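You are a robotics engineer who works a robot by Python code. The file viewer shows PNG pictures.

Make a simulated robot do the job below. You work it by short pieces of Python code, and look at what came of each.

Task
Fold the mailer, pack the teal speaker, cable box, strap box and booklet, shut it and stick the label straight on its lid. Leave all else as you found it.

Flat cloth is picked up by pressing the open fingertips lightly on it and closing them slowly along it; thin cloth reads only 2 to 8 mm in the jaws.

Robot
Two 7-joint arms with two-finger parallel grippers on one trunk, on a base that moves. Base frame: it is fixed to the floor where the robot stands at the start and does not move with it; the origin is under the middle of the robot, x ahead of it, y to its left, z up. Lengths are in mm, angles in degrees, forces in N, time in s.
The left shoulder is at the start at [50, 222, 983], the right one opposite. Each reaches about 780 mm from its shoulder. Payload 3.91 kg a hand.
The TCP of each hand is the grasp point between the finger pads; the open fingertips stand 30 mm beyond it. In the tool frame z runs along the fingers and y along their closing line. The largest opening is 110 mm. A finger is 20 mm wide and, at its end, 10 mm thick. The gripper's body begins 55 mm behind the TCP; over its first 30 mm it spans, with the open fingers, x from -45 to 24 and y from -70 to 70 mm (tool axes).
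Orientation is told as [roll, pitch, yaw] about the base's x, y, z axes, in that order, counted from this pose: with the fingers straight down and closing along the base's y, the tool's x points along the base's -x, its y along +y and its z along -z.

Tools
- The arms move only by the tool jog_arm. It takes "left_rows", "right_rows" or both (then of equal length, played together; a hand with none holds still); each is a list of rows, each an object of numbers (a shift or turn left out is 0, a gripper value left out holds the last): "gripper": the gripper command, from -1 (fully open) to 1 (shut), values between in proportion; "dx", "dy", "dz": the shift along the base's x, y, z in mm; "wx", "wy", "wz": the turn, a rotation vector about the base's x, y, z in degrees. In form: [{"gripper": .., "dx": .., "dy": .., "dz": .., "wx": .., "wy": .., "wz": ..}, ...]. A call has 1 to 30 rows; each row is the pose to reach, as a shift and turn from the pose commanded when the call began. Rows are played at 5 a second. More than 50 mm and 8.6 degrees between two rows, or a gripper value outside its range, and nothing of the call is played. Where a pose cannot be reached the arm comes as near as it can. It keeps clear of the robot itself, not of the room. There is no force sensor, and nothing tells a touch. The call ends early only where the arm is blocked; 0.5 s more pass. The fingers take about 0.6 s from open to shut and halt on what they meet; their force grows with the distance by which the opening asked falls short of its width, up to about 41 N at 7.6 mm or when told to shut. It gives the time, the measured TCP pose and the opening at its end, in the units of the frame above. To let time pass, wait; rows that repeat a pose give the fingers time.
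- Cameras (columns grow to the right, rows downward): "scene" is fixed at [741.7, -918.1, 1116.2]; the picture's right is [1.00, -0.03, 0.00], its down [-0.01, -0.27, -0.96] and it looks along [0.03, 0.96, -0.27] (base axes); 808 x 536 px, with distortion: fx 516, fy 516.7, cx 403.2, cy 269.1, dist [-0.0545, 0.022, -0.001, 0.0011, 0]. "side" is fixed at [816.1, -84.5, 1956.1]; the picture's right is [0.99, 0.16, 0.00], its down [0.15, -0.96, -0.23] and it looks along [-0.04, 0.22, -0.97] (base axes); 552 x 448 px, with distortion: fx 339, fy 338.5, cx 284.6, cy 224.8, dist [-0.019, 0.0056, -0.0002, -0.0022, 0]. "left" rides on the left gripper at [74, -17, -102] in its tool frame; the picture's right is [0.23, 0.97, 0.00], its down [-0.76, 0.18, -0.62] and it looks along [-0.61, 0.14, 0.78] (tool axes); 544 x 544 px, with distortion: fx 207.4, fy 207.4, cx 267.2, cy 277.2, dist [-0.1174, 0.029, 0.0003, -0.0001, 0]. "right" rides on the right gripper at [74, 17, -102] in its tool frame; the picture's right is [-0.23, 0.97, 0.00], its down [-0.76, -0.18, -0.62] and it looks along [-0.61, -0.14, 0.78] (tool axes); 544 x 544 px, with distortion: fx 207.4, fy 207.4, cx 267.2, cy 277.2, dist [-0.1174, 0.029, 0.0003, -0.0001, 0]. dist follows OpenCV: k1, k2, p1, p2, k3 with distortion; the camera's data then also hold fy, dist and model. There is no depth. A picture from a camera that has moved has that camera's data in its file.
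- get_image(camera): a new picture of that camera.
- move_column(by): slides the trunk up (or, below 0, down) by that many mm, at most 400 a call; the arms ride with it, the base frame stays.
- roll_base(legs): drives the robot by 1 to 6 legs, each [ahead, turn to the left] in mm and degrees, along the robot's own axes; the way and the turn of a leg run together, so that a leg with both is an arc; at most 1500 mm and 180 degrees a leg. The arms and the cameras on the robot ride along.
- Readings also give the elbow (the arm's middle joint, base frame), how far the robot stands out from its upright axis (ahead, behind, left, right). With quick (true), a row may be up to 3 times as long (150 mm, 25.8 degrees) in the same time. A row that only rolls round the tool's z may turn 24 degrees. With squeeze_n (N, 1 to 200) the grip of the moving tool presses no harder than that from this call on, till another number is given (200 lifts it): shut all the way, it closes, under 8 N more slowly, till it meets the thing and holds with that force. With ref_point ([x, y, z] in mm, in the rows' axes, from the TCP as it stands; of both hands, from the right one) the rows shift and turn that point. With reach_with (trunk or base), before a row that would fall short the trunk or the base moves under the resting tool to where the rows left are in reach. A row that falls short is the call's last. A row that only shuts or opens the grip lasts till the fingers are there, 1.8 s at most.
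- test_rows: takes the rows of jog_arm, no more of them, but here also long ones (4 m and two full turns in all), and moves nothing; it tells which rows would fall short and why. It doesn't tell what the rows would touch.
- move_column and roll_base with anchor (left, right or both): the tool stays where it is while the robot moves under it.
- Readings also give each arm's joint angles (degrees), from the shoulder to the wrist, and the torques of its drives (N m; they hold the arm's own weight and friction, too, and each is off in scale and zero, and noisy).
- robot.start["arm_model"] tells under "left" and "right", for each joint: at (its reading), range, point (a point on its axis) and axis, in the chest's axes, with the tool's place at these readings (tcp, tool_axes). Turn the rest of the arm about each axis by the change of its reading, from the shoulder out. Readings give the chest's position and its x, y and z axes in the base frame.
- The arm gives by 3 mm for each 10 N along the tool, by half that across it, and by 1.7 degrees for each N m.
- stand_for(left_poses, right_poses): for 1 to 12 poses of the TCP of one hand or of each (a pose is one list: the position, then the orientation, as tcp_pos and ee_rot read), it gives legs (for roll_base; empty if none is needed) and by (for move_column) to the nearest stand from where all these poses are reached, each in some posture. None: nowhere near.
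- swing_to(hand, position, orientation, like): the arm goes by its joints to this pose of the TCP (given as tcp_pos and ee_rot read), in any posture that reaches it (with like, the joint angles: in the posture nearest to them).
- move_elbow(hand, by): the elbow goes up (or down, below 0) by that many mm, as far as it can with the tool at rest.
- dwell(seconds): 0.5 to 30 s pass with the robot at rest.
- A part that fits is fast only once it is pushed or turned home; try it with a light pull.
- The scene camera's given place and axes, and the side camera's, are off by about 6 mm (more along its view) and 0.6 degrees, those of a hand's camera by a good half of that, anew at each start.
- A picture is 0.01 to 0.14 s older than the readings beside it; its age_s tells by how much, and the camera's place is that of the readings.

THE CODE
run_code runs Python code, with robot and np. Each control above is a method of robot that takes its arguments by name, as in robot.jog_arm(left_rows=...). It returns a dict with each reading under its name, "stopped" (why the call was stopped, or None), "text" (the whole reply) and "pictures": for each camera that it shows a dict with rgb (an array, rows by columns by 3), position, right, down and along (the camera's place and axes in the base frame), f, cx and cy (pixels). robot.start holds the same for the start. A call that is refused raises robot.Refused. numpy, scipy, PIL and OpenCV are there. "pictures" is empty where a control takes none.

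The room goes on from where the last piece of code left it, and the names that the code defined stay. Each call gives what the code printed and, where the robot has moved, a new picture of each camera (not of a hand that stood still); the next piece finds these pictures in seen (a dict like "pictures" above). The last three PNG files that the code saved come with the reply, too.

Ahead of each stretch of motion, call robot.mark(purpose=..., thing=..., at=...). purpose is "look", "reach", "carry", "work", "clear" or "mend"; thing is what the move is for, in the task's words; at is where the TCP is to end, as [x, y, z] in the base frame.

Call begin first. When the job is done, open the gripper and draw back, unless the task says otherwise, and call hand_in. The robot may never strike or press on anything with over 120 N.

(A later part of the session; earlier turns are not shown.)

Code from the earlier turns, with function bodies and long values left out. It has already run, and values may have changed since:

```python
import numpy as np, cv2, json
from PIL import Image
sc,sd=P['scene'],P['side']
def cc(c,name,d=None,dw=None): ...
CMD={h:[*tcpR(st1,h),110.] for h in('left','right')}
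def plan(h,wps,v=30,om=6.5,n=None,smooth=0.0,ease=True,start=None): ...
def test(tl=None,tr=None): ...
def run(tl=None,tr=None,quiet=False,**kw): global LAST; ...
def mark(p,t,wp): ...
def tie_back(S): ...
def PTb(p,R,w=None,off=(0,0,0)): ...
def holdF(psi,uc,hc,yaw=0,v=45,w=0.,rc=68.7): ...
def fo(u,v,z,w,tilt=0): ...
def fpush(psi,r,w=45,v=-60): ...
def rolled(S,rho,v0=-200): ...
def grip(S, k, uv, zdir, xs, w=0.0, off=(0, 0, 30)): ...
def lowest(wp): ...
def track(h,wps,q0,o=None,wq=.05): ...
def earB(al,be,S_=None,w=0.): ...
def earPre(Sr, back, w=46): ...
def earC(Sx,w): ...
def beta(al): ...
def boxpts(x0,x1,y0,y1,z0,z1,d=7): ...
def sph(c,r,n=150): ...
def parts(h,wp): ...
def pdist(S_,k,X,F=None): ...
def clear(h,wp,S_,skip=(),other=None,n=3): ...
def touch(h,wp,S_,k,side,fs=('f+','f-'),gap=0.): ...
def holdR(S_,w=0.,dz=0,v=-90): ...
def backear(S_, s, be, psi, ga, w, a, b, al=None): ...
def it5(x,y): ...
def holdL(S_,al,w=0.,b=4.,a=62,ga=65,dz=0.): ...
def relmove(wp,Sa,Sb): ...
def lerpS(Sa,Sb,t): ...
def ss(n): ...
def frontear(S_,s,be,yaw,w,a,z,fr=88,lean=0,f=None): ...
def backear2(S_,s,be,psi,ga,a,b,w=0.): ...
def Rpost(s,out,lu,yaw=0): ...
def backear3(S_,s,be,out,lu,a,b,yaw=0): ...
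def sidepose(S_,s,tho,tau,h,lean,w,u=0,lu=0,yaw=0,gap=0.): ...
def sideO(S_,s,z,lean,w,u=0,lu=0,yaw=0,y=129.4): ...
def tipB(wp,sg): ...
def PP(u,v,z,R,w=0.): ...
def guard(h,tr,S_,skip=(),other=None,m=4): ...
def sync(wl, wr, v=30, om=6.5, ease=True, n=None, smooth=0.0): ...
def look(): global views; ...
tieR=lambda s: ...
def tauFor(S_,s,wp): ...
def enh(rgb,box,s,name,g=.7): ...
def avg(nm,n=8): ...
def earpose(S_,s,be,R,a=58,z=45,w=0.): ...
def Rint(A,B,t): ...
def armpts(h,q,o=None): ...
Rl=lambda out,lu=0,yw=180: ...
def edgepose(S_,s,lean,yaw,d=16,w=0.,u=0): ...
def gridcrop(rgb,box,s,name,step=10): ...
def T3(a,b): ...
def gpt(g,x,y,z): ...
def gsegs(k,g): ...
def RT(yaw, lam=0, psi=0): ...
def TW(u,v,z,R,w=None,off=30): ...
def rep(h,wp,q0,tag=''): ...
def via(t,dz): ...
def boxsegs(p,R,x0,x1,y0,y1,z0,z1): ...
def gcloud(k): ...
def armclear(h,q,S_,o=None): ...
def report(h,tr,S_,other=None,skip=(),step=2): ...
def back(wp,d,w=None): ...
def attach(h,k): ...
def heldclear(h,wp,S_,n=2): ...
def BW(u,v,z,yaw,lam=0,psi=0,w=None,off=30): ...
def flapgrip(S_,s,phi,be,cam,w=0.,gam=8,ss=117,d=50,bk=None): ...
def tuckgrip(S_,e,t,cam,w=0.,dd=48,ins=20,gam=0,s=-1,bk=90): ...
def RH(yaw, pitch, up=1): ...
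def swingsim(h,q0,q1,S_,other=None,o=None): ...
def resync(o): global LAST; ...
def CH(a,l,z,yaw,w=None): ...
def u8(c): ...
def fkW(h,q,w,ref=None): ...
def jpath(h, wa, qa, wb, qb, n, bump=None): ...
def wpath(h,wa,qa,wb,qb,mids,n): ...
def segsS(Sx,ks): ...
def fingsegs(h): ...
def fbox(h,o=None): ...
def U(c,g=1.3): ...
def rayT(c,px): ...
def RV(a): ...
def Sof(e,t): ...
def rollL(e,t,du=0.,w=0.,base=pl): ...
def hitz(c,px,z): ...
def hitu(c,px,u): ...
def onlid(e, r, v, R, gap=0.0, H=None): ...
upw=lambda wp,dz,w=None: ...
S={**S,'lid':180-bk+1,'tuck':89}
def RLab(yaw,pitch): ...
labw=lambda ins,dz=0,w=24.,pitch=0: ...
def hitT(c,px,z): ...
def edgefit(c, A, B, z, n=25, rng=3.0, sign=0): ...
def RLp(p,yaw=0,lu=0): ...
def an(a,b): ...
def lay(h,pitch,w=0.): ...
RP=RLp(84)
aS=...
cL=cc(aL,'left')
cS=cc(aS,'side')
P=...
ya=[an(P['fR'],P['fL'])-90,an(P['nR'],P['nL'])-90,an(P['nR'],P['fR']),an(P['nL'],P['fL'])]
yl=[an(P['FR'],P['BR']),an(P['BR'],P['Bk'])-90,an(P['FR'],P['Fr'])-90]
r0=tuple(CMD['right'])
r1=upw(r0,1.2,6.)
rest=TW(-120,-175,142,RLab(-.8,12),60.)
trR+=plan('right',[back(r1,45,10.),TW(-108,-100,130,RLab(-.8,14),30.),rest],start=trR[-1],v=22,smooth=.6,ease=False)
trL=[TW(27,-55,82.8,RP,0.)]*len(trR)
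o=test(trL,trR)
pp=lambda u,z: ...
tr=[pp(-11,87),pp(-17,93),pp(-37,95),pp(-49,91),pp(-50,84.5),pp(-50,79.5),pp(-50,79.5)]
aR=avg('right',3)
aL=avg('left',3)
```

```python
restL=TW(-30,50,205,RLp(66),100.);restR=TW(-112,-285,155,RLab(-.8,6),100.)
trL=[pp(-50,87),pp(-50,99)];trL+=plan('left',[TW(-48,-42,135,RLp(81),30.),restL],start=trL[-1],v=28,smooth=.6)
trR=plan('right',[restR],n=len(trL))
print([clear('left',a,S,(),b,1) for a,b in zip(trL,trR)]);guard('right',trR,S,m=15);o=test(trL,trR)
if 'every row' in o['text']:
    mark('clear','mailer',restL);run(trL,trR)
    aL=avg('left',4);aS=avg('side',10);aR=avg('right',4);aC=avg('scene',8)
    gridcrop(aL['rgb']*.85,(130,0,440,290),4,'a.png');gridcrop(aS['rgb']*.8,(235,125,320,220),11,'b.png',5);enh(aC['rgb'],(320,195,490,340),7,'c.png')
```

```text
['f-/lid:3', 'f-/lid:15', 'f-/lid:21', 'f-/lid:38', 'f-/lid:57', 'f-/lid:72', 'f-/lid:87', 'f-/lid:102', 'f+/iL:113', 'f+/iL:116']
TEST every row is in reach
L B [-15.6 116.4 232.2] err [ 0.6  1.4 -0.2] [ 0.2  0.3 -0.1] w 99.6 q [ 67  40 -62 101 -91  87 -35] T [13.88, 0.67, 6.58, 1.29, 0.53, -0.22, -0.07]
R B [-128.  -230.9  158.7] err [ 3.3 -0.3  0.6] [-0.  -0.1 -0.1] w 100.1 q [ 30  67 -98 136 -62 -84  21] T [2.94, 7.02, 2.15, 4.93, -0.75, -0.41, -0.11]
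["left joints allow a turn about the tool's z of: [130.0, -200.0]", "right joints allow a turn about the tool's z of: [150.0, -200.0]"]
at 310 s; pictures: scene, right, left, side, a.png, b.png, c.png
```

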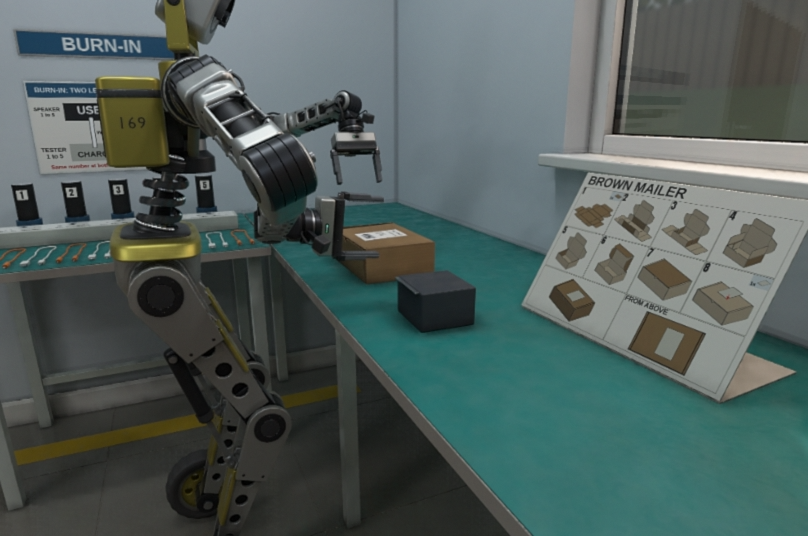

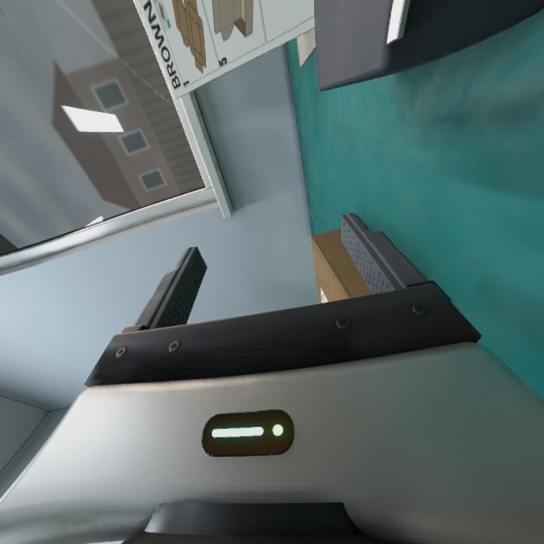

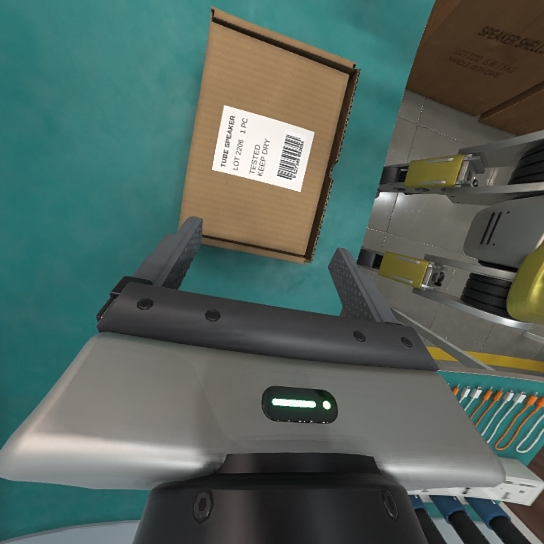

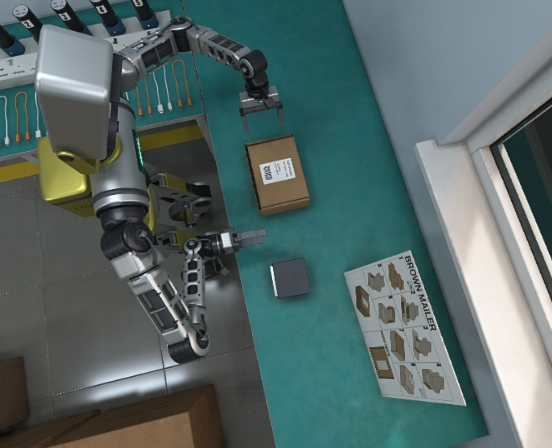

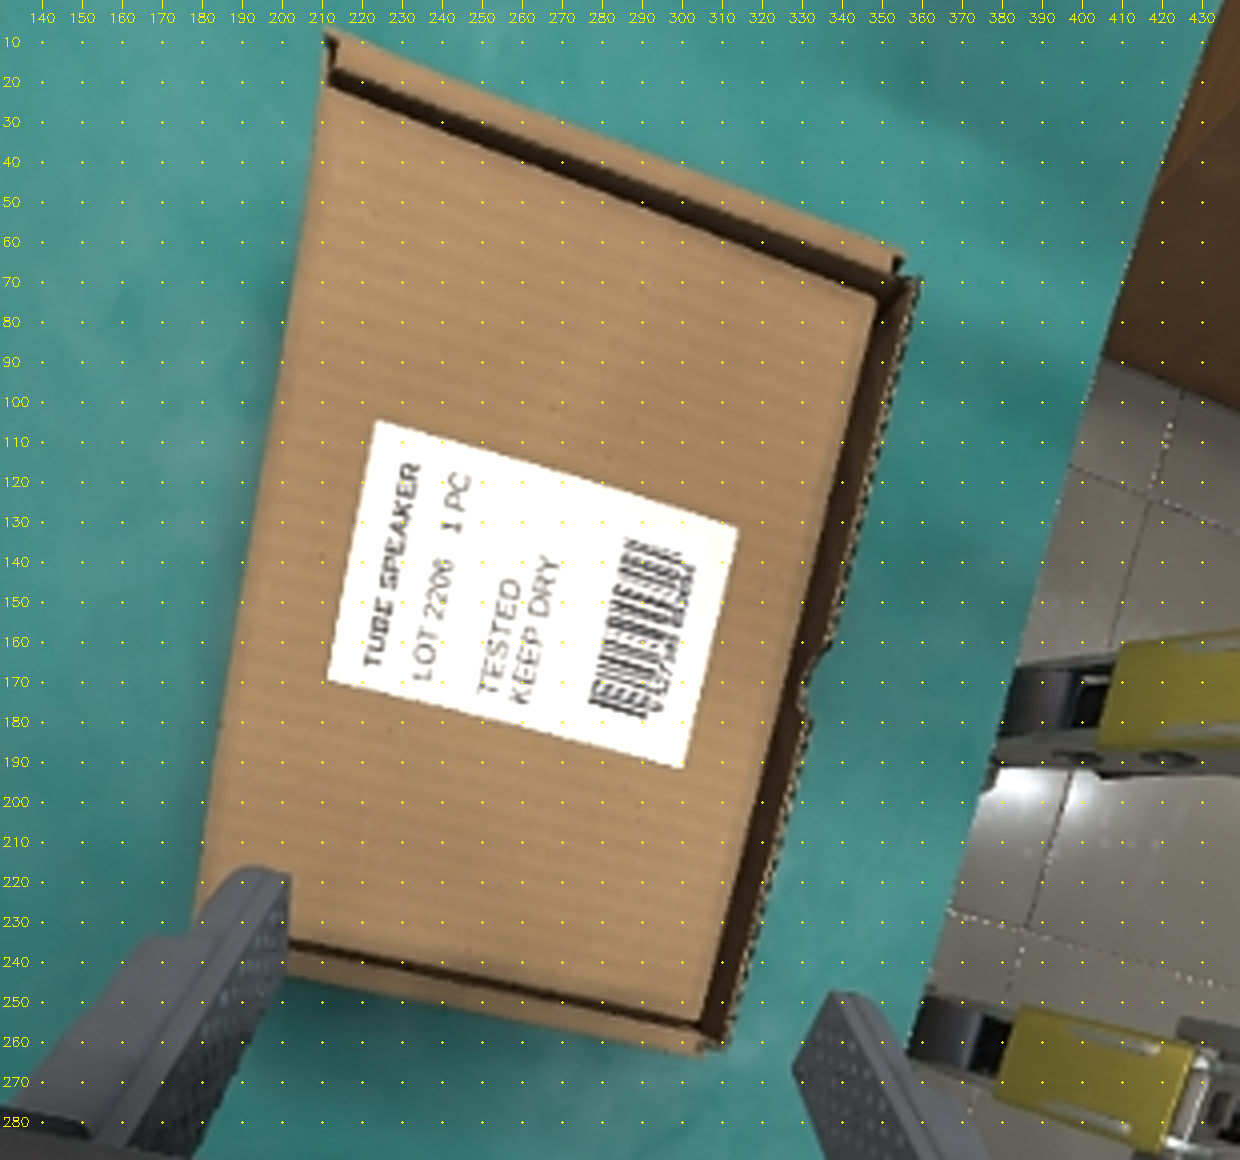

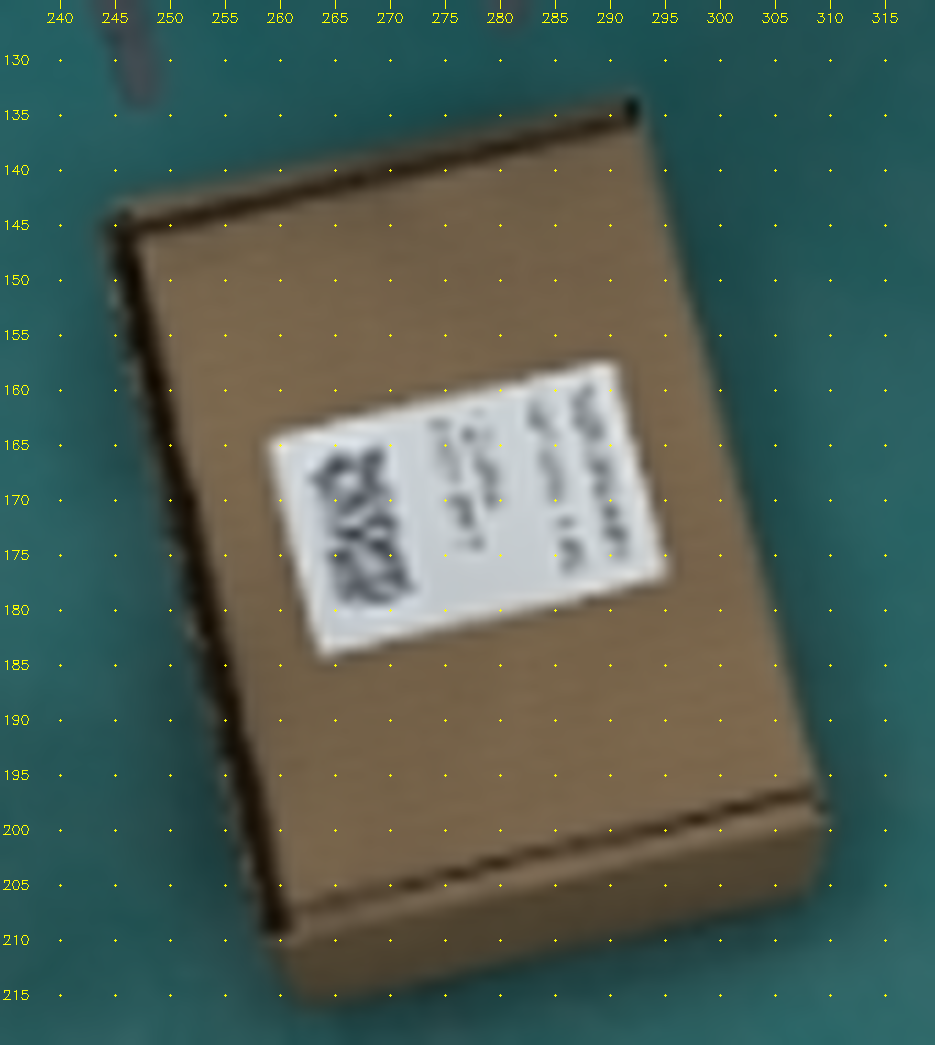

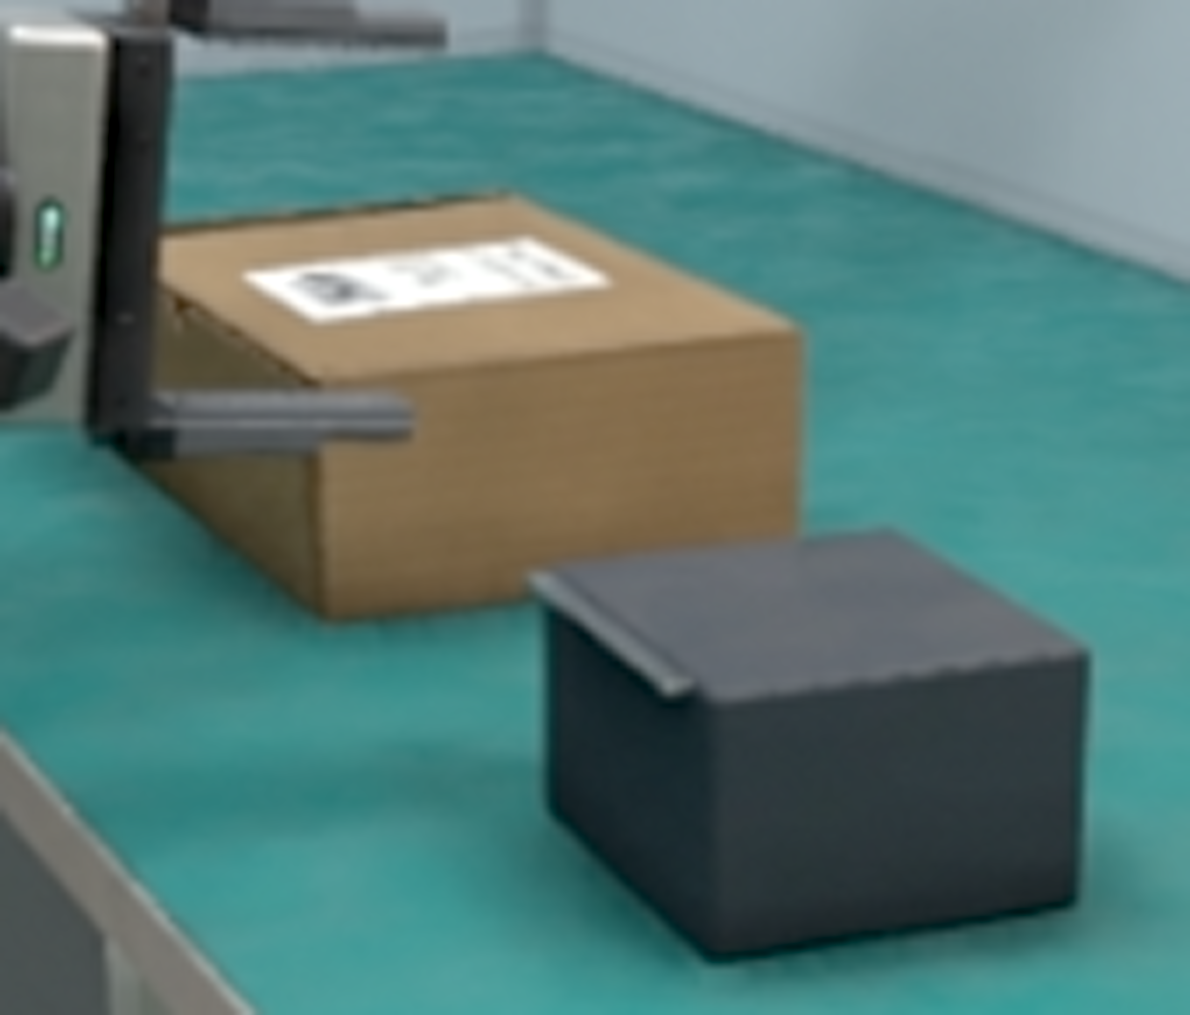

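```python
cL=cc(aL,'left');cS=cc(aS,'side')
zl=lambda u:87-(74-u)*4.5/170
for nm,c,D in(('left',cL,{'fR':(223.3,104.4),'fL':(211.3,169.2),'nR':(314,131.2),'nL':(300,191.4),'BR':(210.2,21.3),'FR':(348.5,74.2),'FL':(304,254.3)}),('side',cS,{'fR':(295.3,177),'fL':(290.4,157.2),'nR':(263.6,184.3),'nL':(258.9,164.2),'BR':(309,196.2),'FR':(260.6,207.3),'FL':(246.9,146),'BL':(292.8,136.3)})):
    P={k:hitT(c,px,zl({'f':45,'n':-69,'B':74,'F':-96}[k[0]])) for k,px in D.items()}
    print(nm,'label yaw',np.mean([an(P['fR'],P['fL'])-90,an(P['nR'],P['nL'])-90,an(P['nR'],P['fR']),an(P['nL'],P['fL'])]).round(2),'lid yaw',an(P['FR'],P['BR']),round(an(P['FR'],P['FL'])-90,2),'label centre',np.mean([P[k] for k in('fR','fL','nR','nL')],0).round(1),'lid centre',((P['BR']+P['FL'])/2).round(1))
print('front wall top (outer)',hitT(cL,(342,130),85),'lid front',hitT(cL,(334.5,130),82.5),'side wall front corner',hitT(cL,(355.5,64),86))
robot.dwell(seconds=4)
bL=avg('left',4);bS=avg('side',6);bC=avg('scene',6)
d=np.abs(cv2.GaussianBlur(bL['rgb']-aL['rgb'],(0,0),1)).mean(2)[0:280,170:380];print('change in the hand picture',d.mean().round(2),d.max().round(1))
Image.fromarray(np.concatenate([aL['rgb'][0:280,170:380],bL['rgb'][0:280,170:380]],1).astype('u1')).resize((1260,840),Image.BICUBIC).save('a.png')
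g=lambda c:(c['rgb'] if isinstance(c,dict) else c)
Image.fromarray(np.concatenate([g(sd),bS['rgb'].astype('u1')],1)).resize((1656,672),Image.BICUBIC).save('b.png')
Image.fromarray(np.concatenate([g(sc),bC['rgb'].astype('u1')],0)).resize((1212,1608),Image.BICUBIC).save('c.png')
```

```text
left label yaw -0.2 lid yaw 0.17 -0.22 label centre [-16.4 -52.8  84.7] lid centre [-15.3 -52.   84.8]
side label yaw -0.6 lid yaw -0.5 -0.61 label centre [-11.6 -53.8  84.7] lid centre [-10.6 -54.   84.8]
front wall top (outer) [-107.3 -101.4   85. ] lid front [-98.6 -99.7  82.5] side wall front corner [-103.8 -178.2   86. ]
change in the hand picture 2.13 15.0
at 314 s; pictures: scene, side, a.png, b.png, c.png
```

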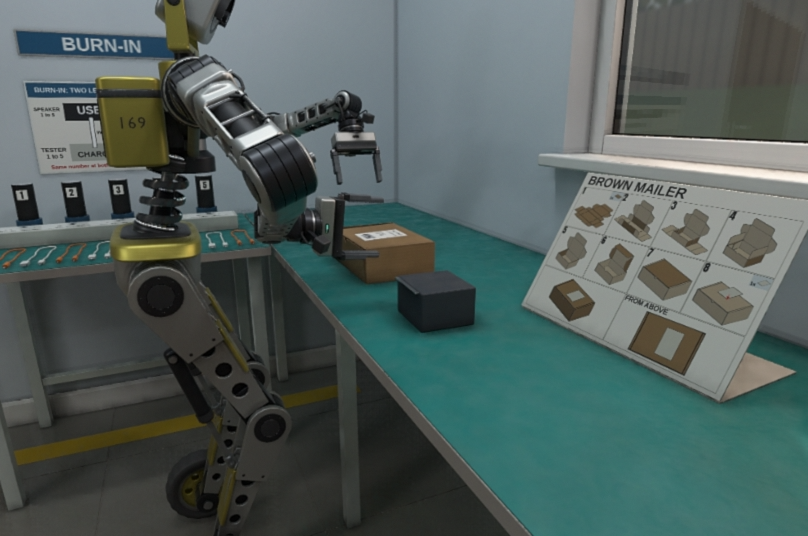

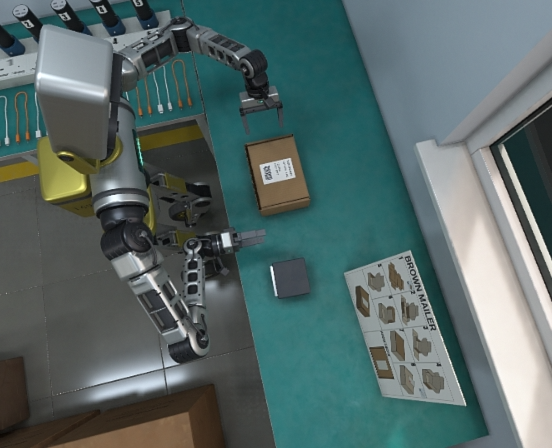

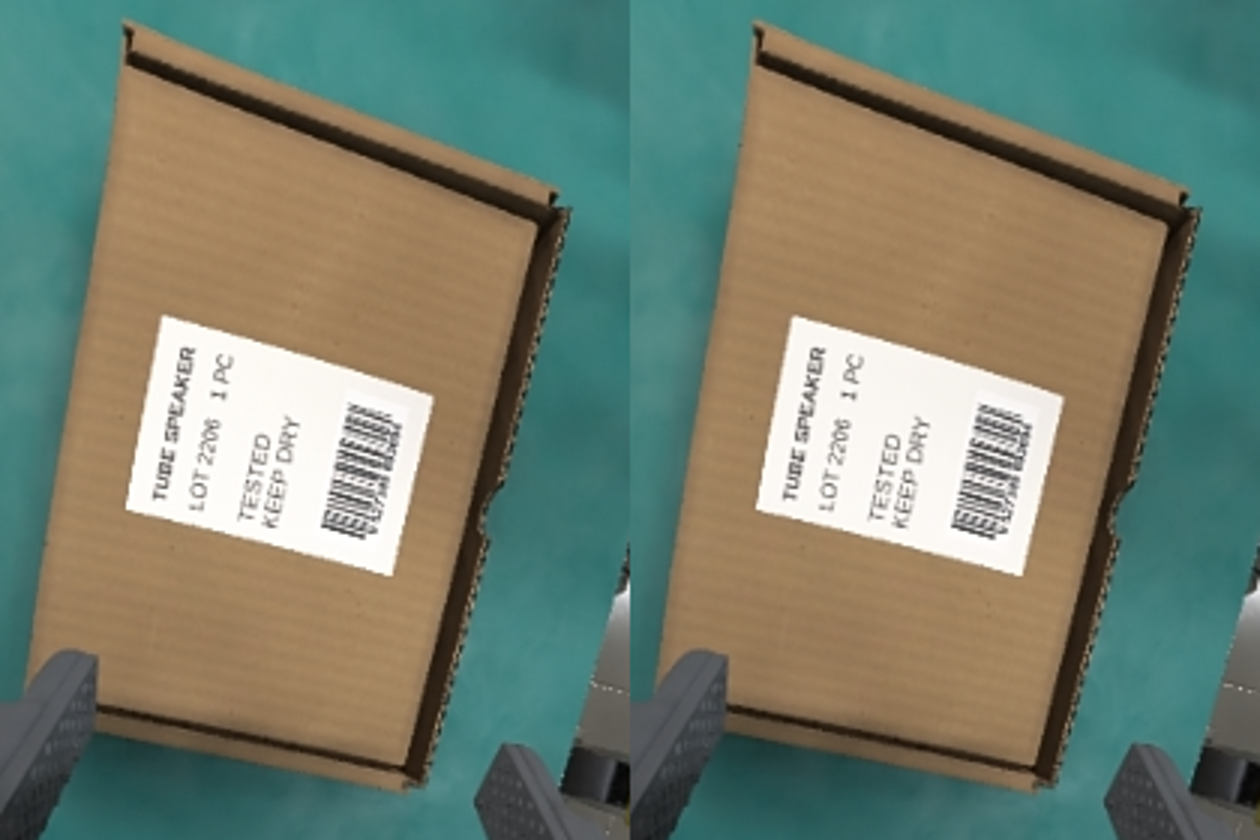

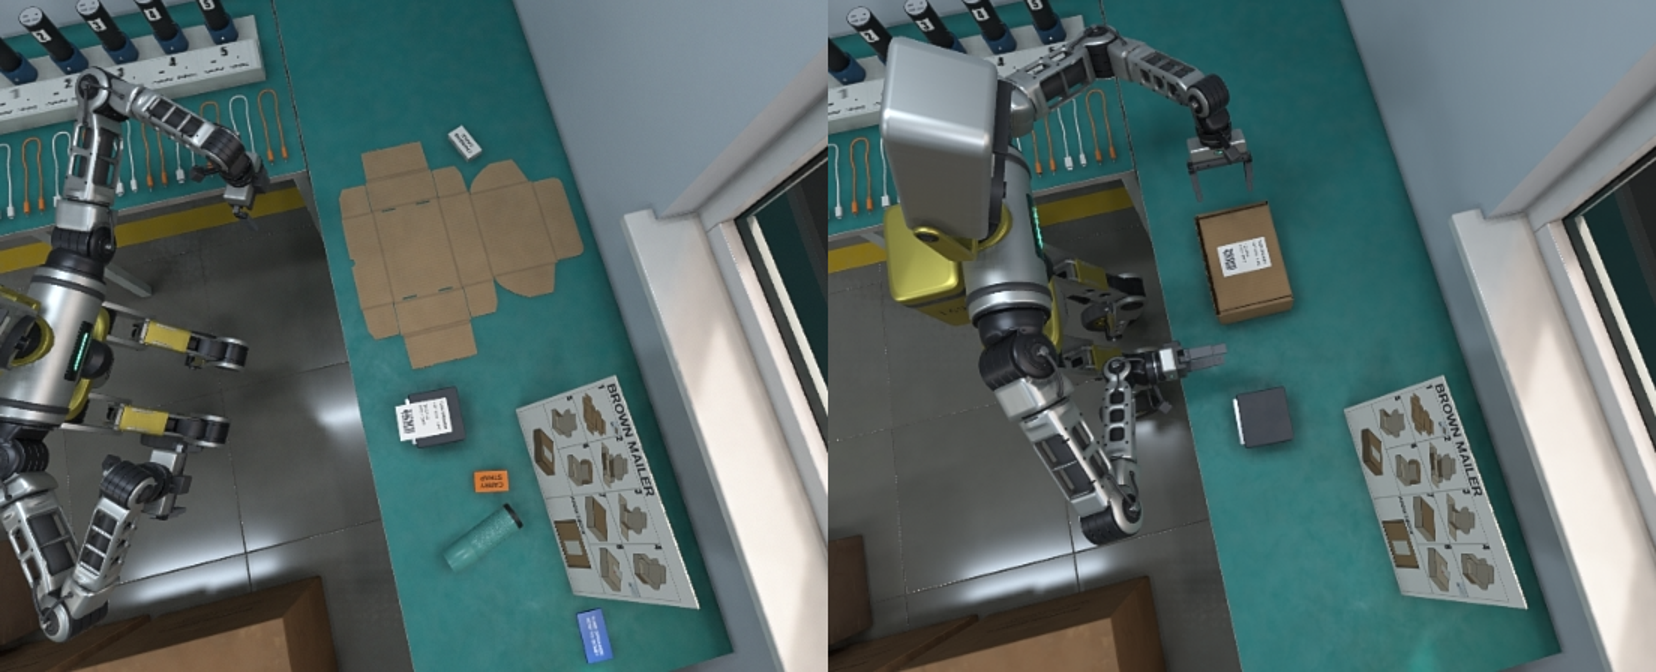

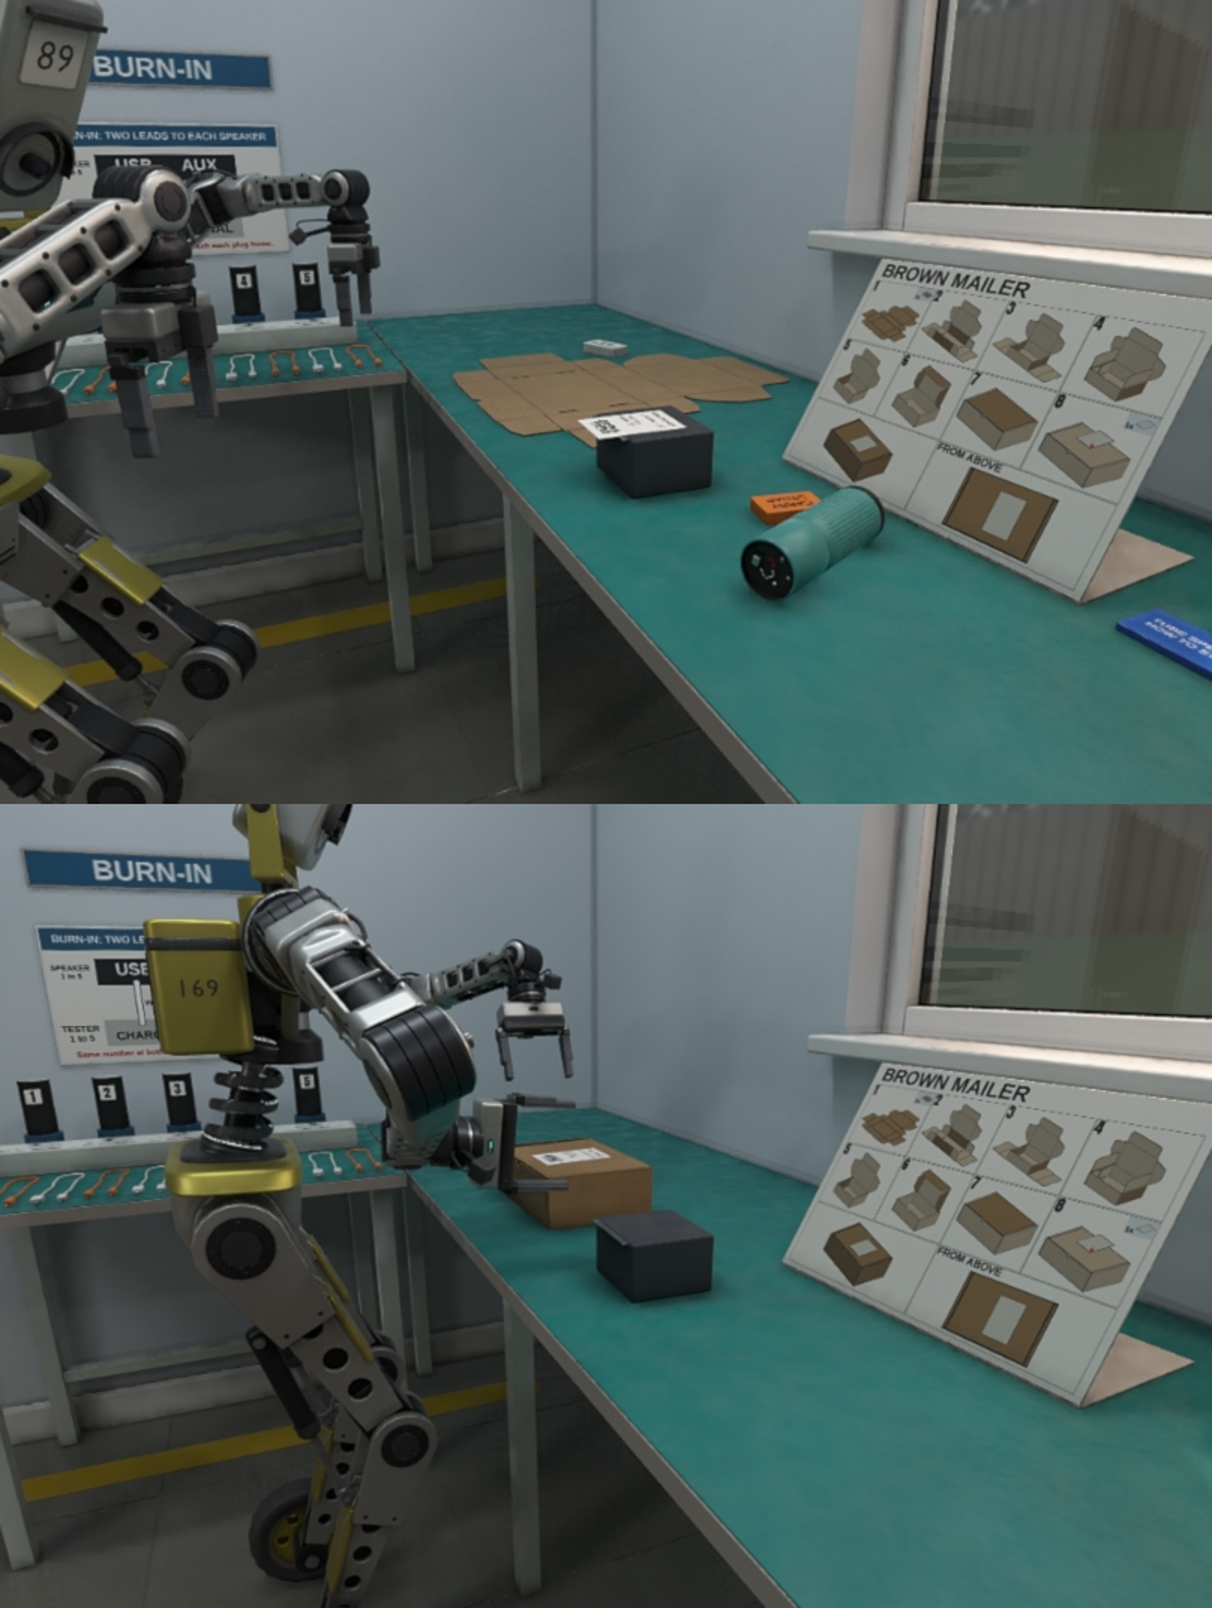

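Request:
hand_in()

```text
Handed in.
```

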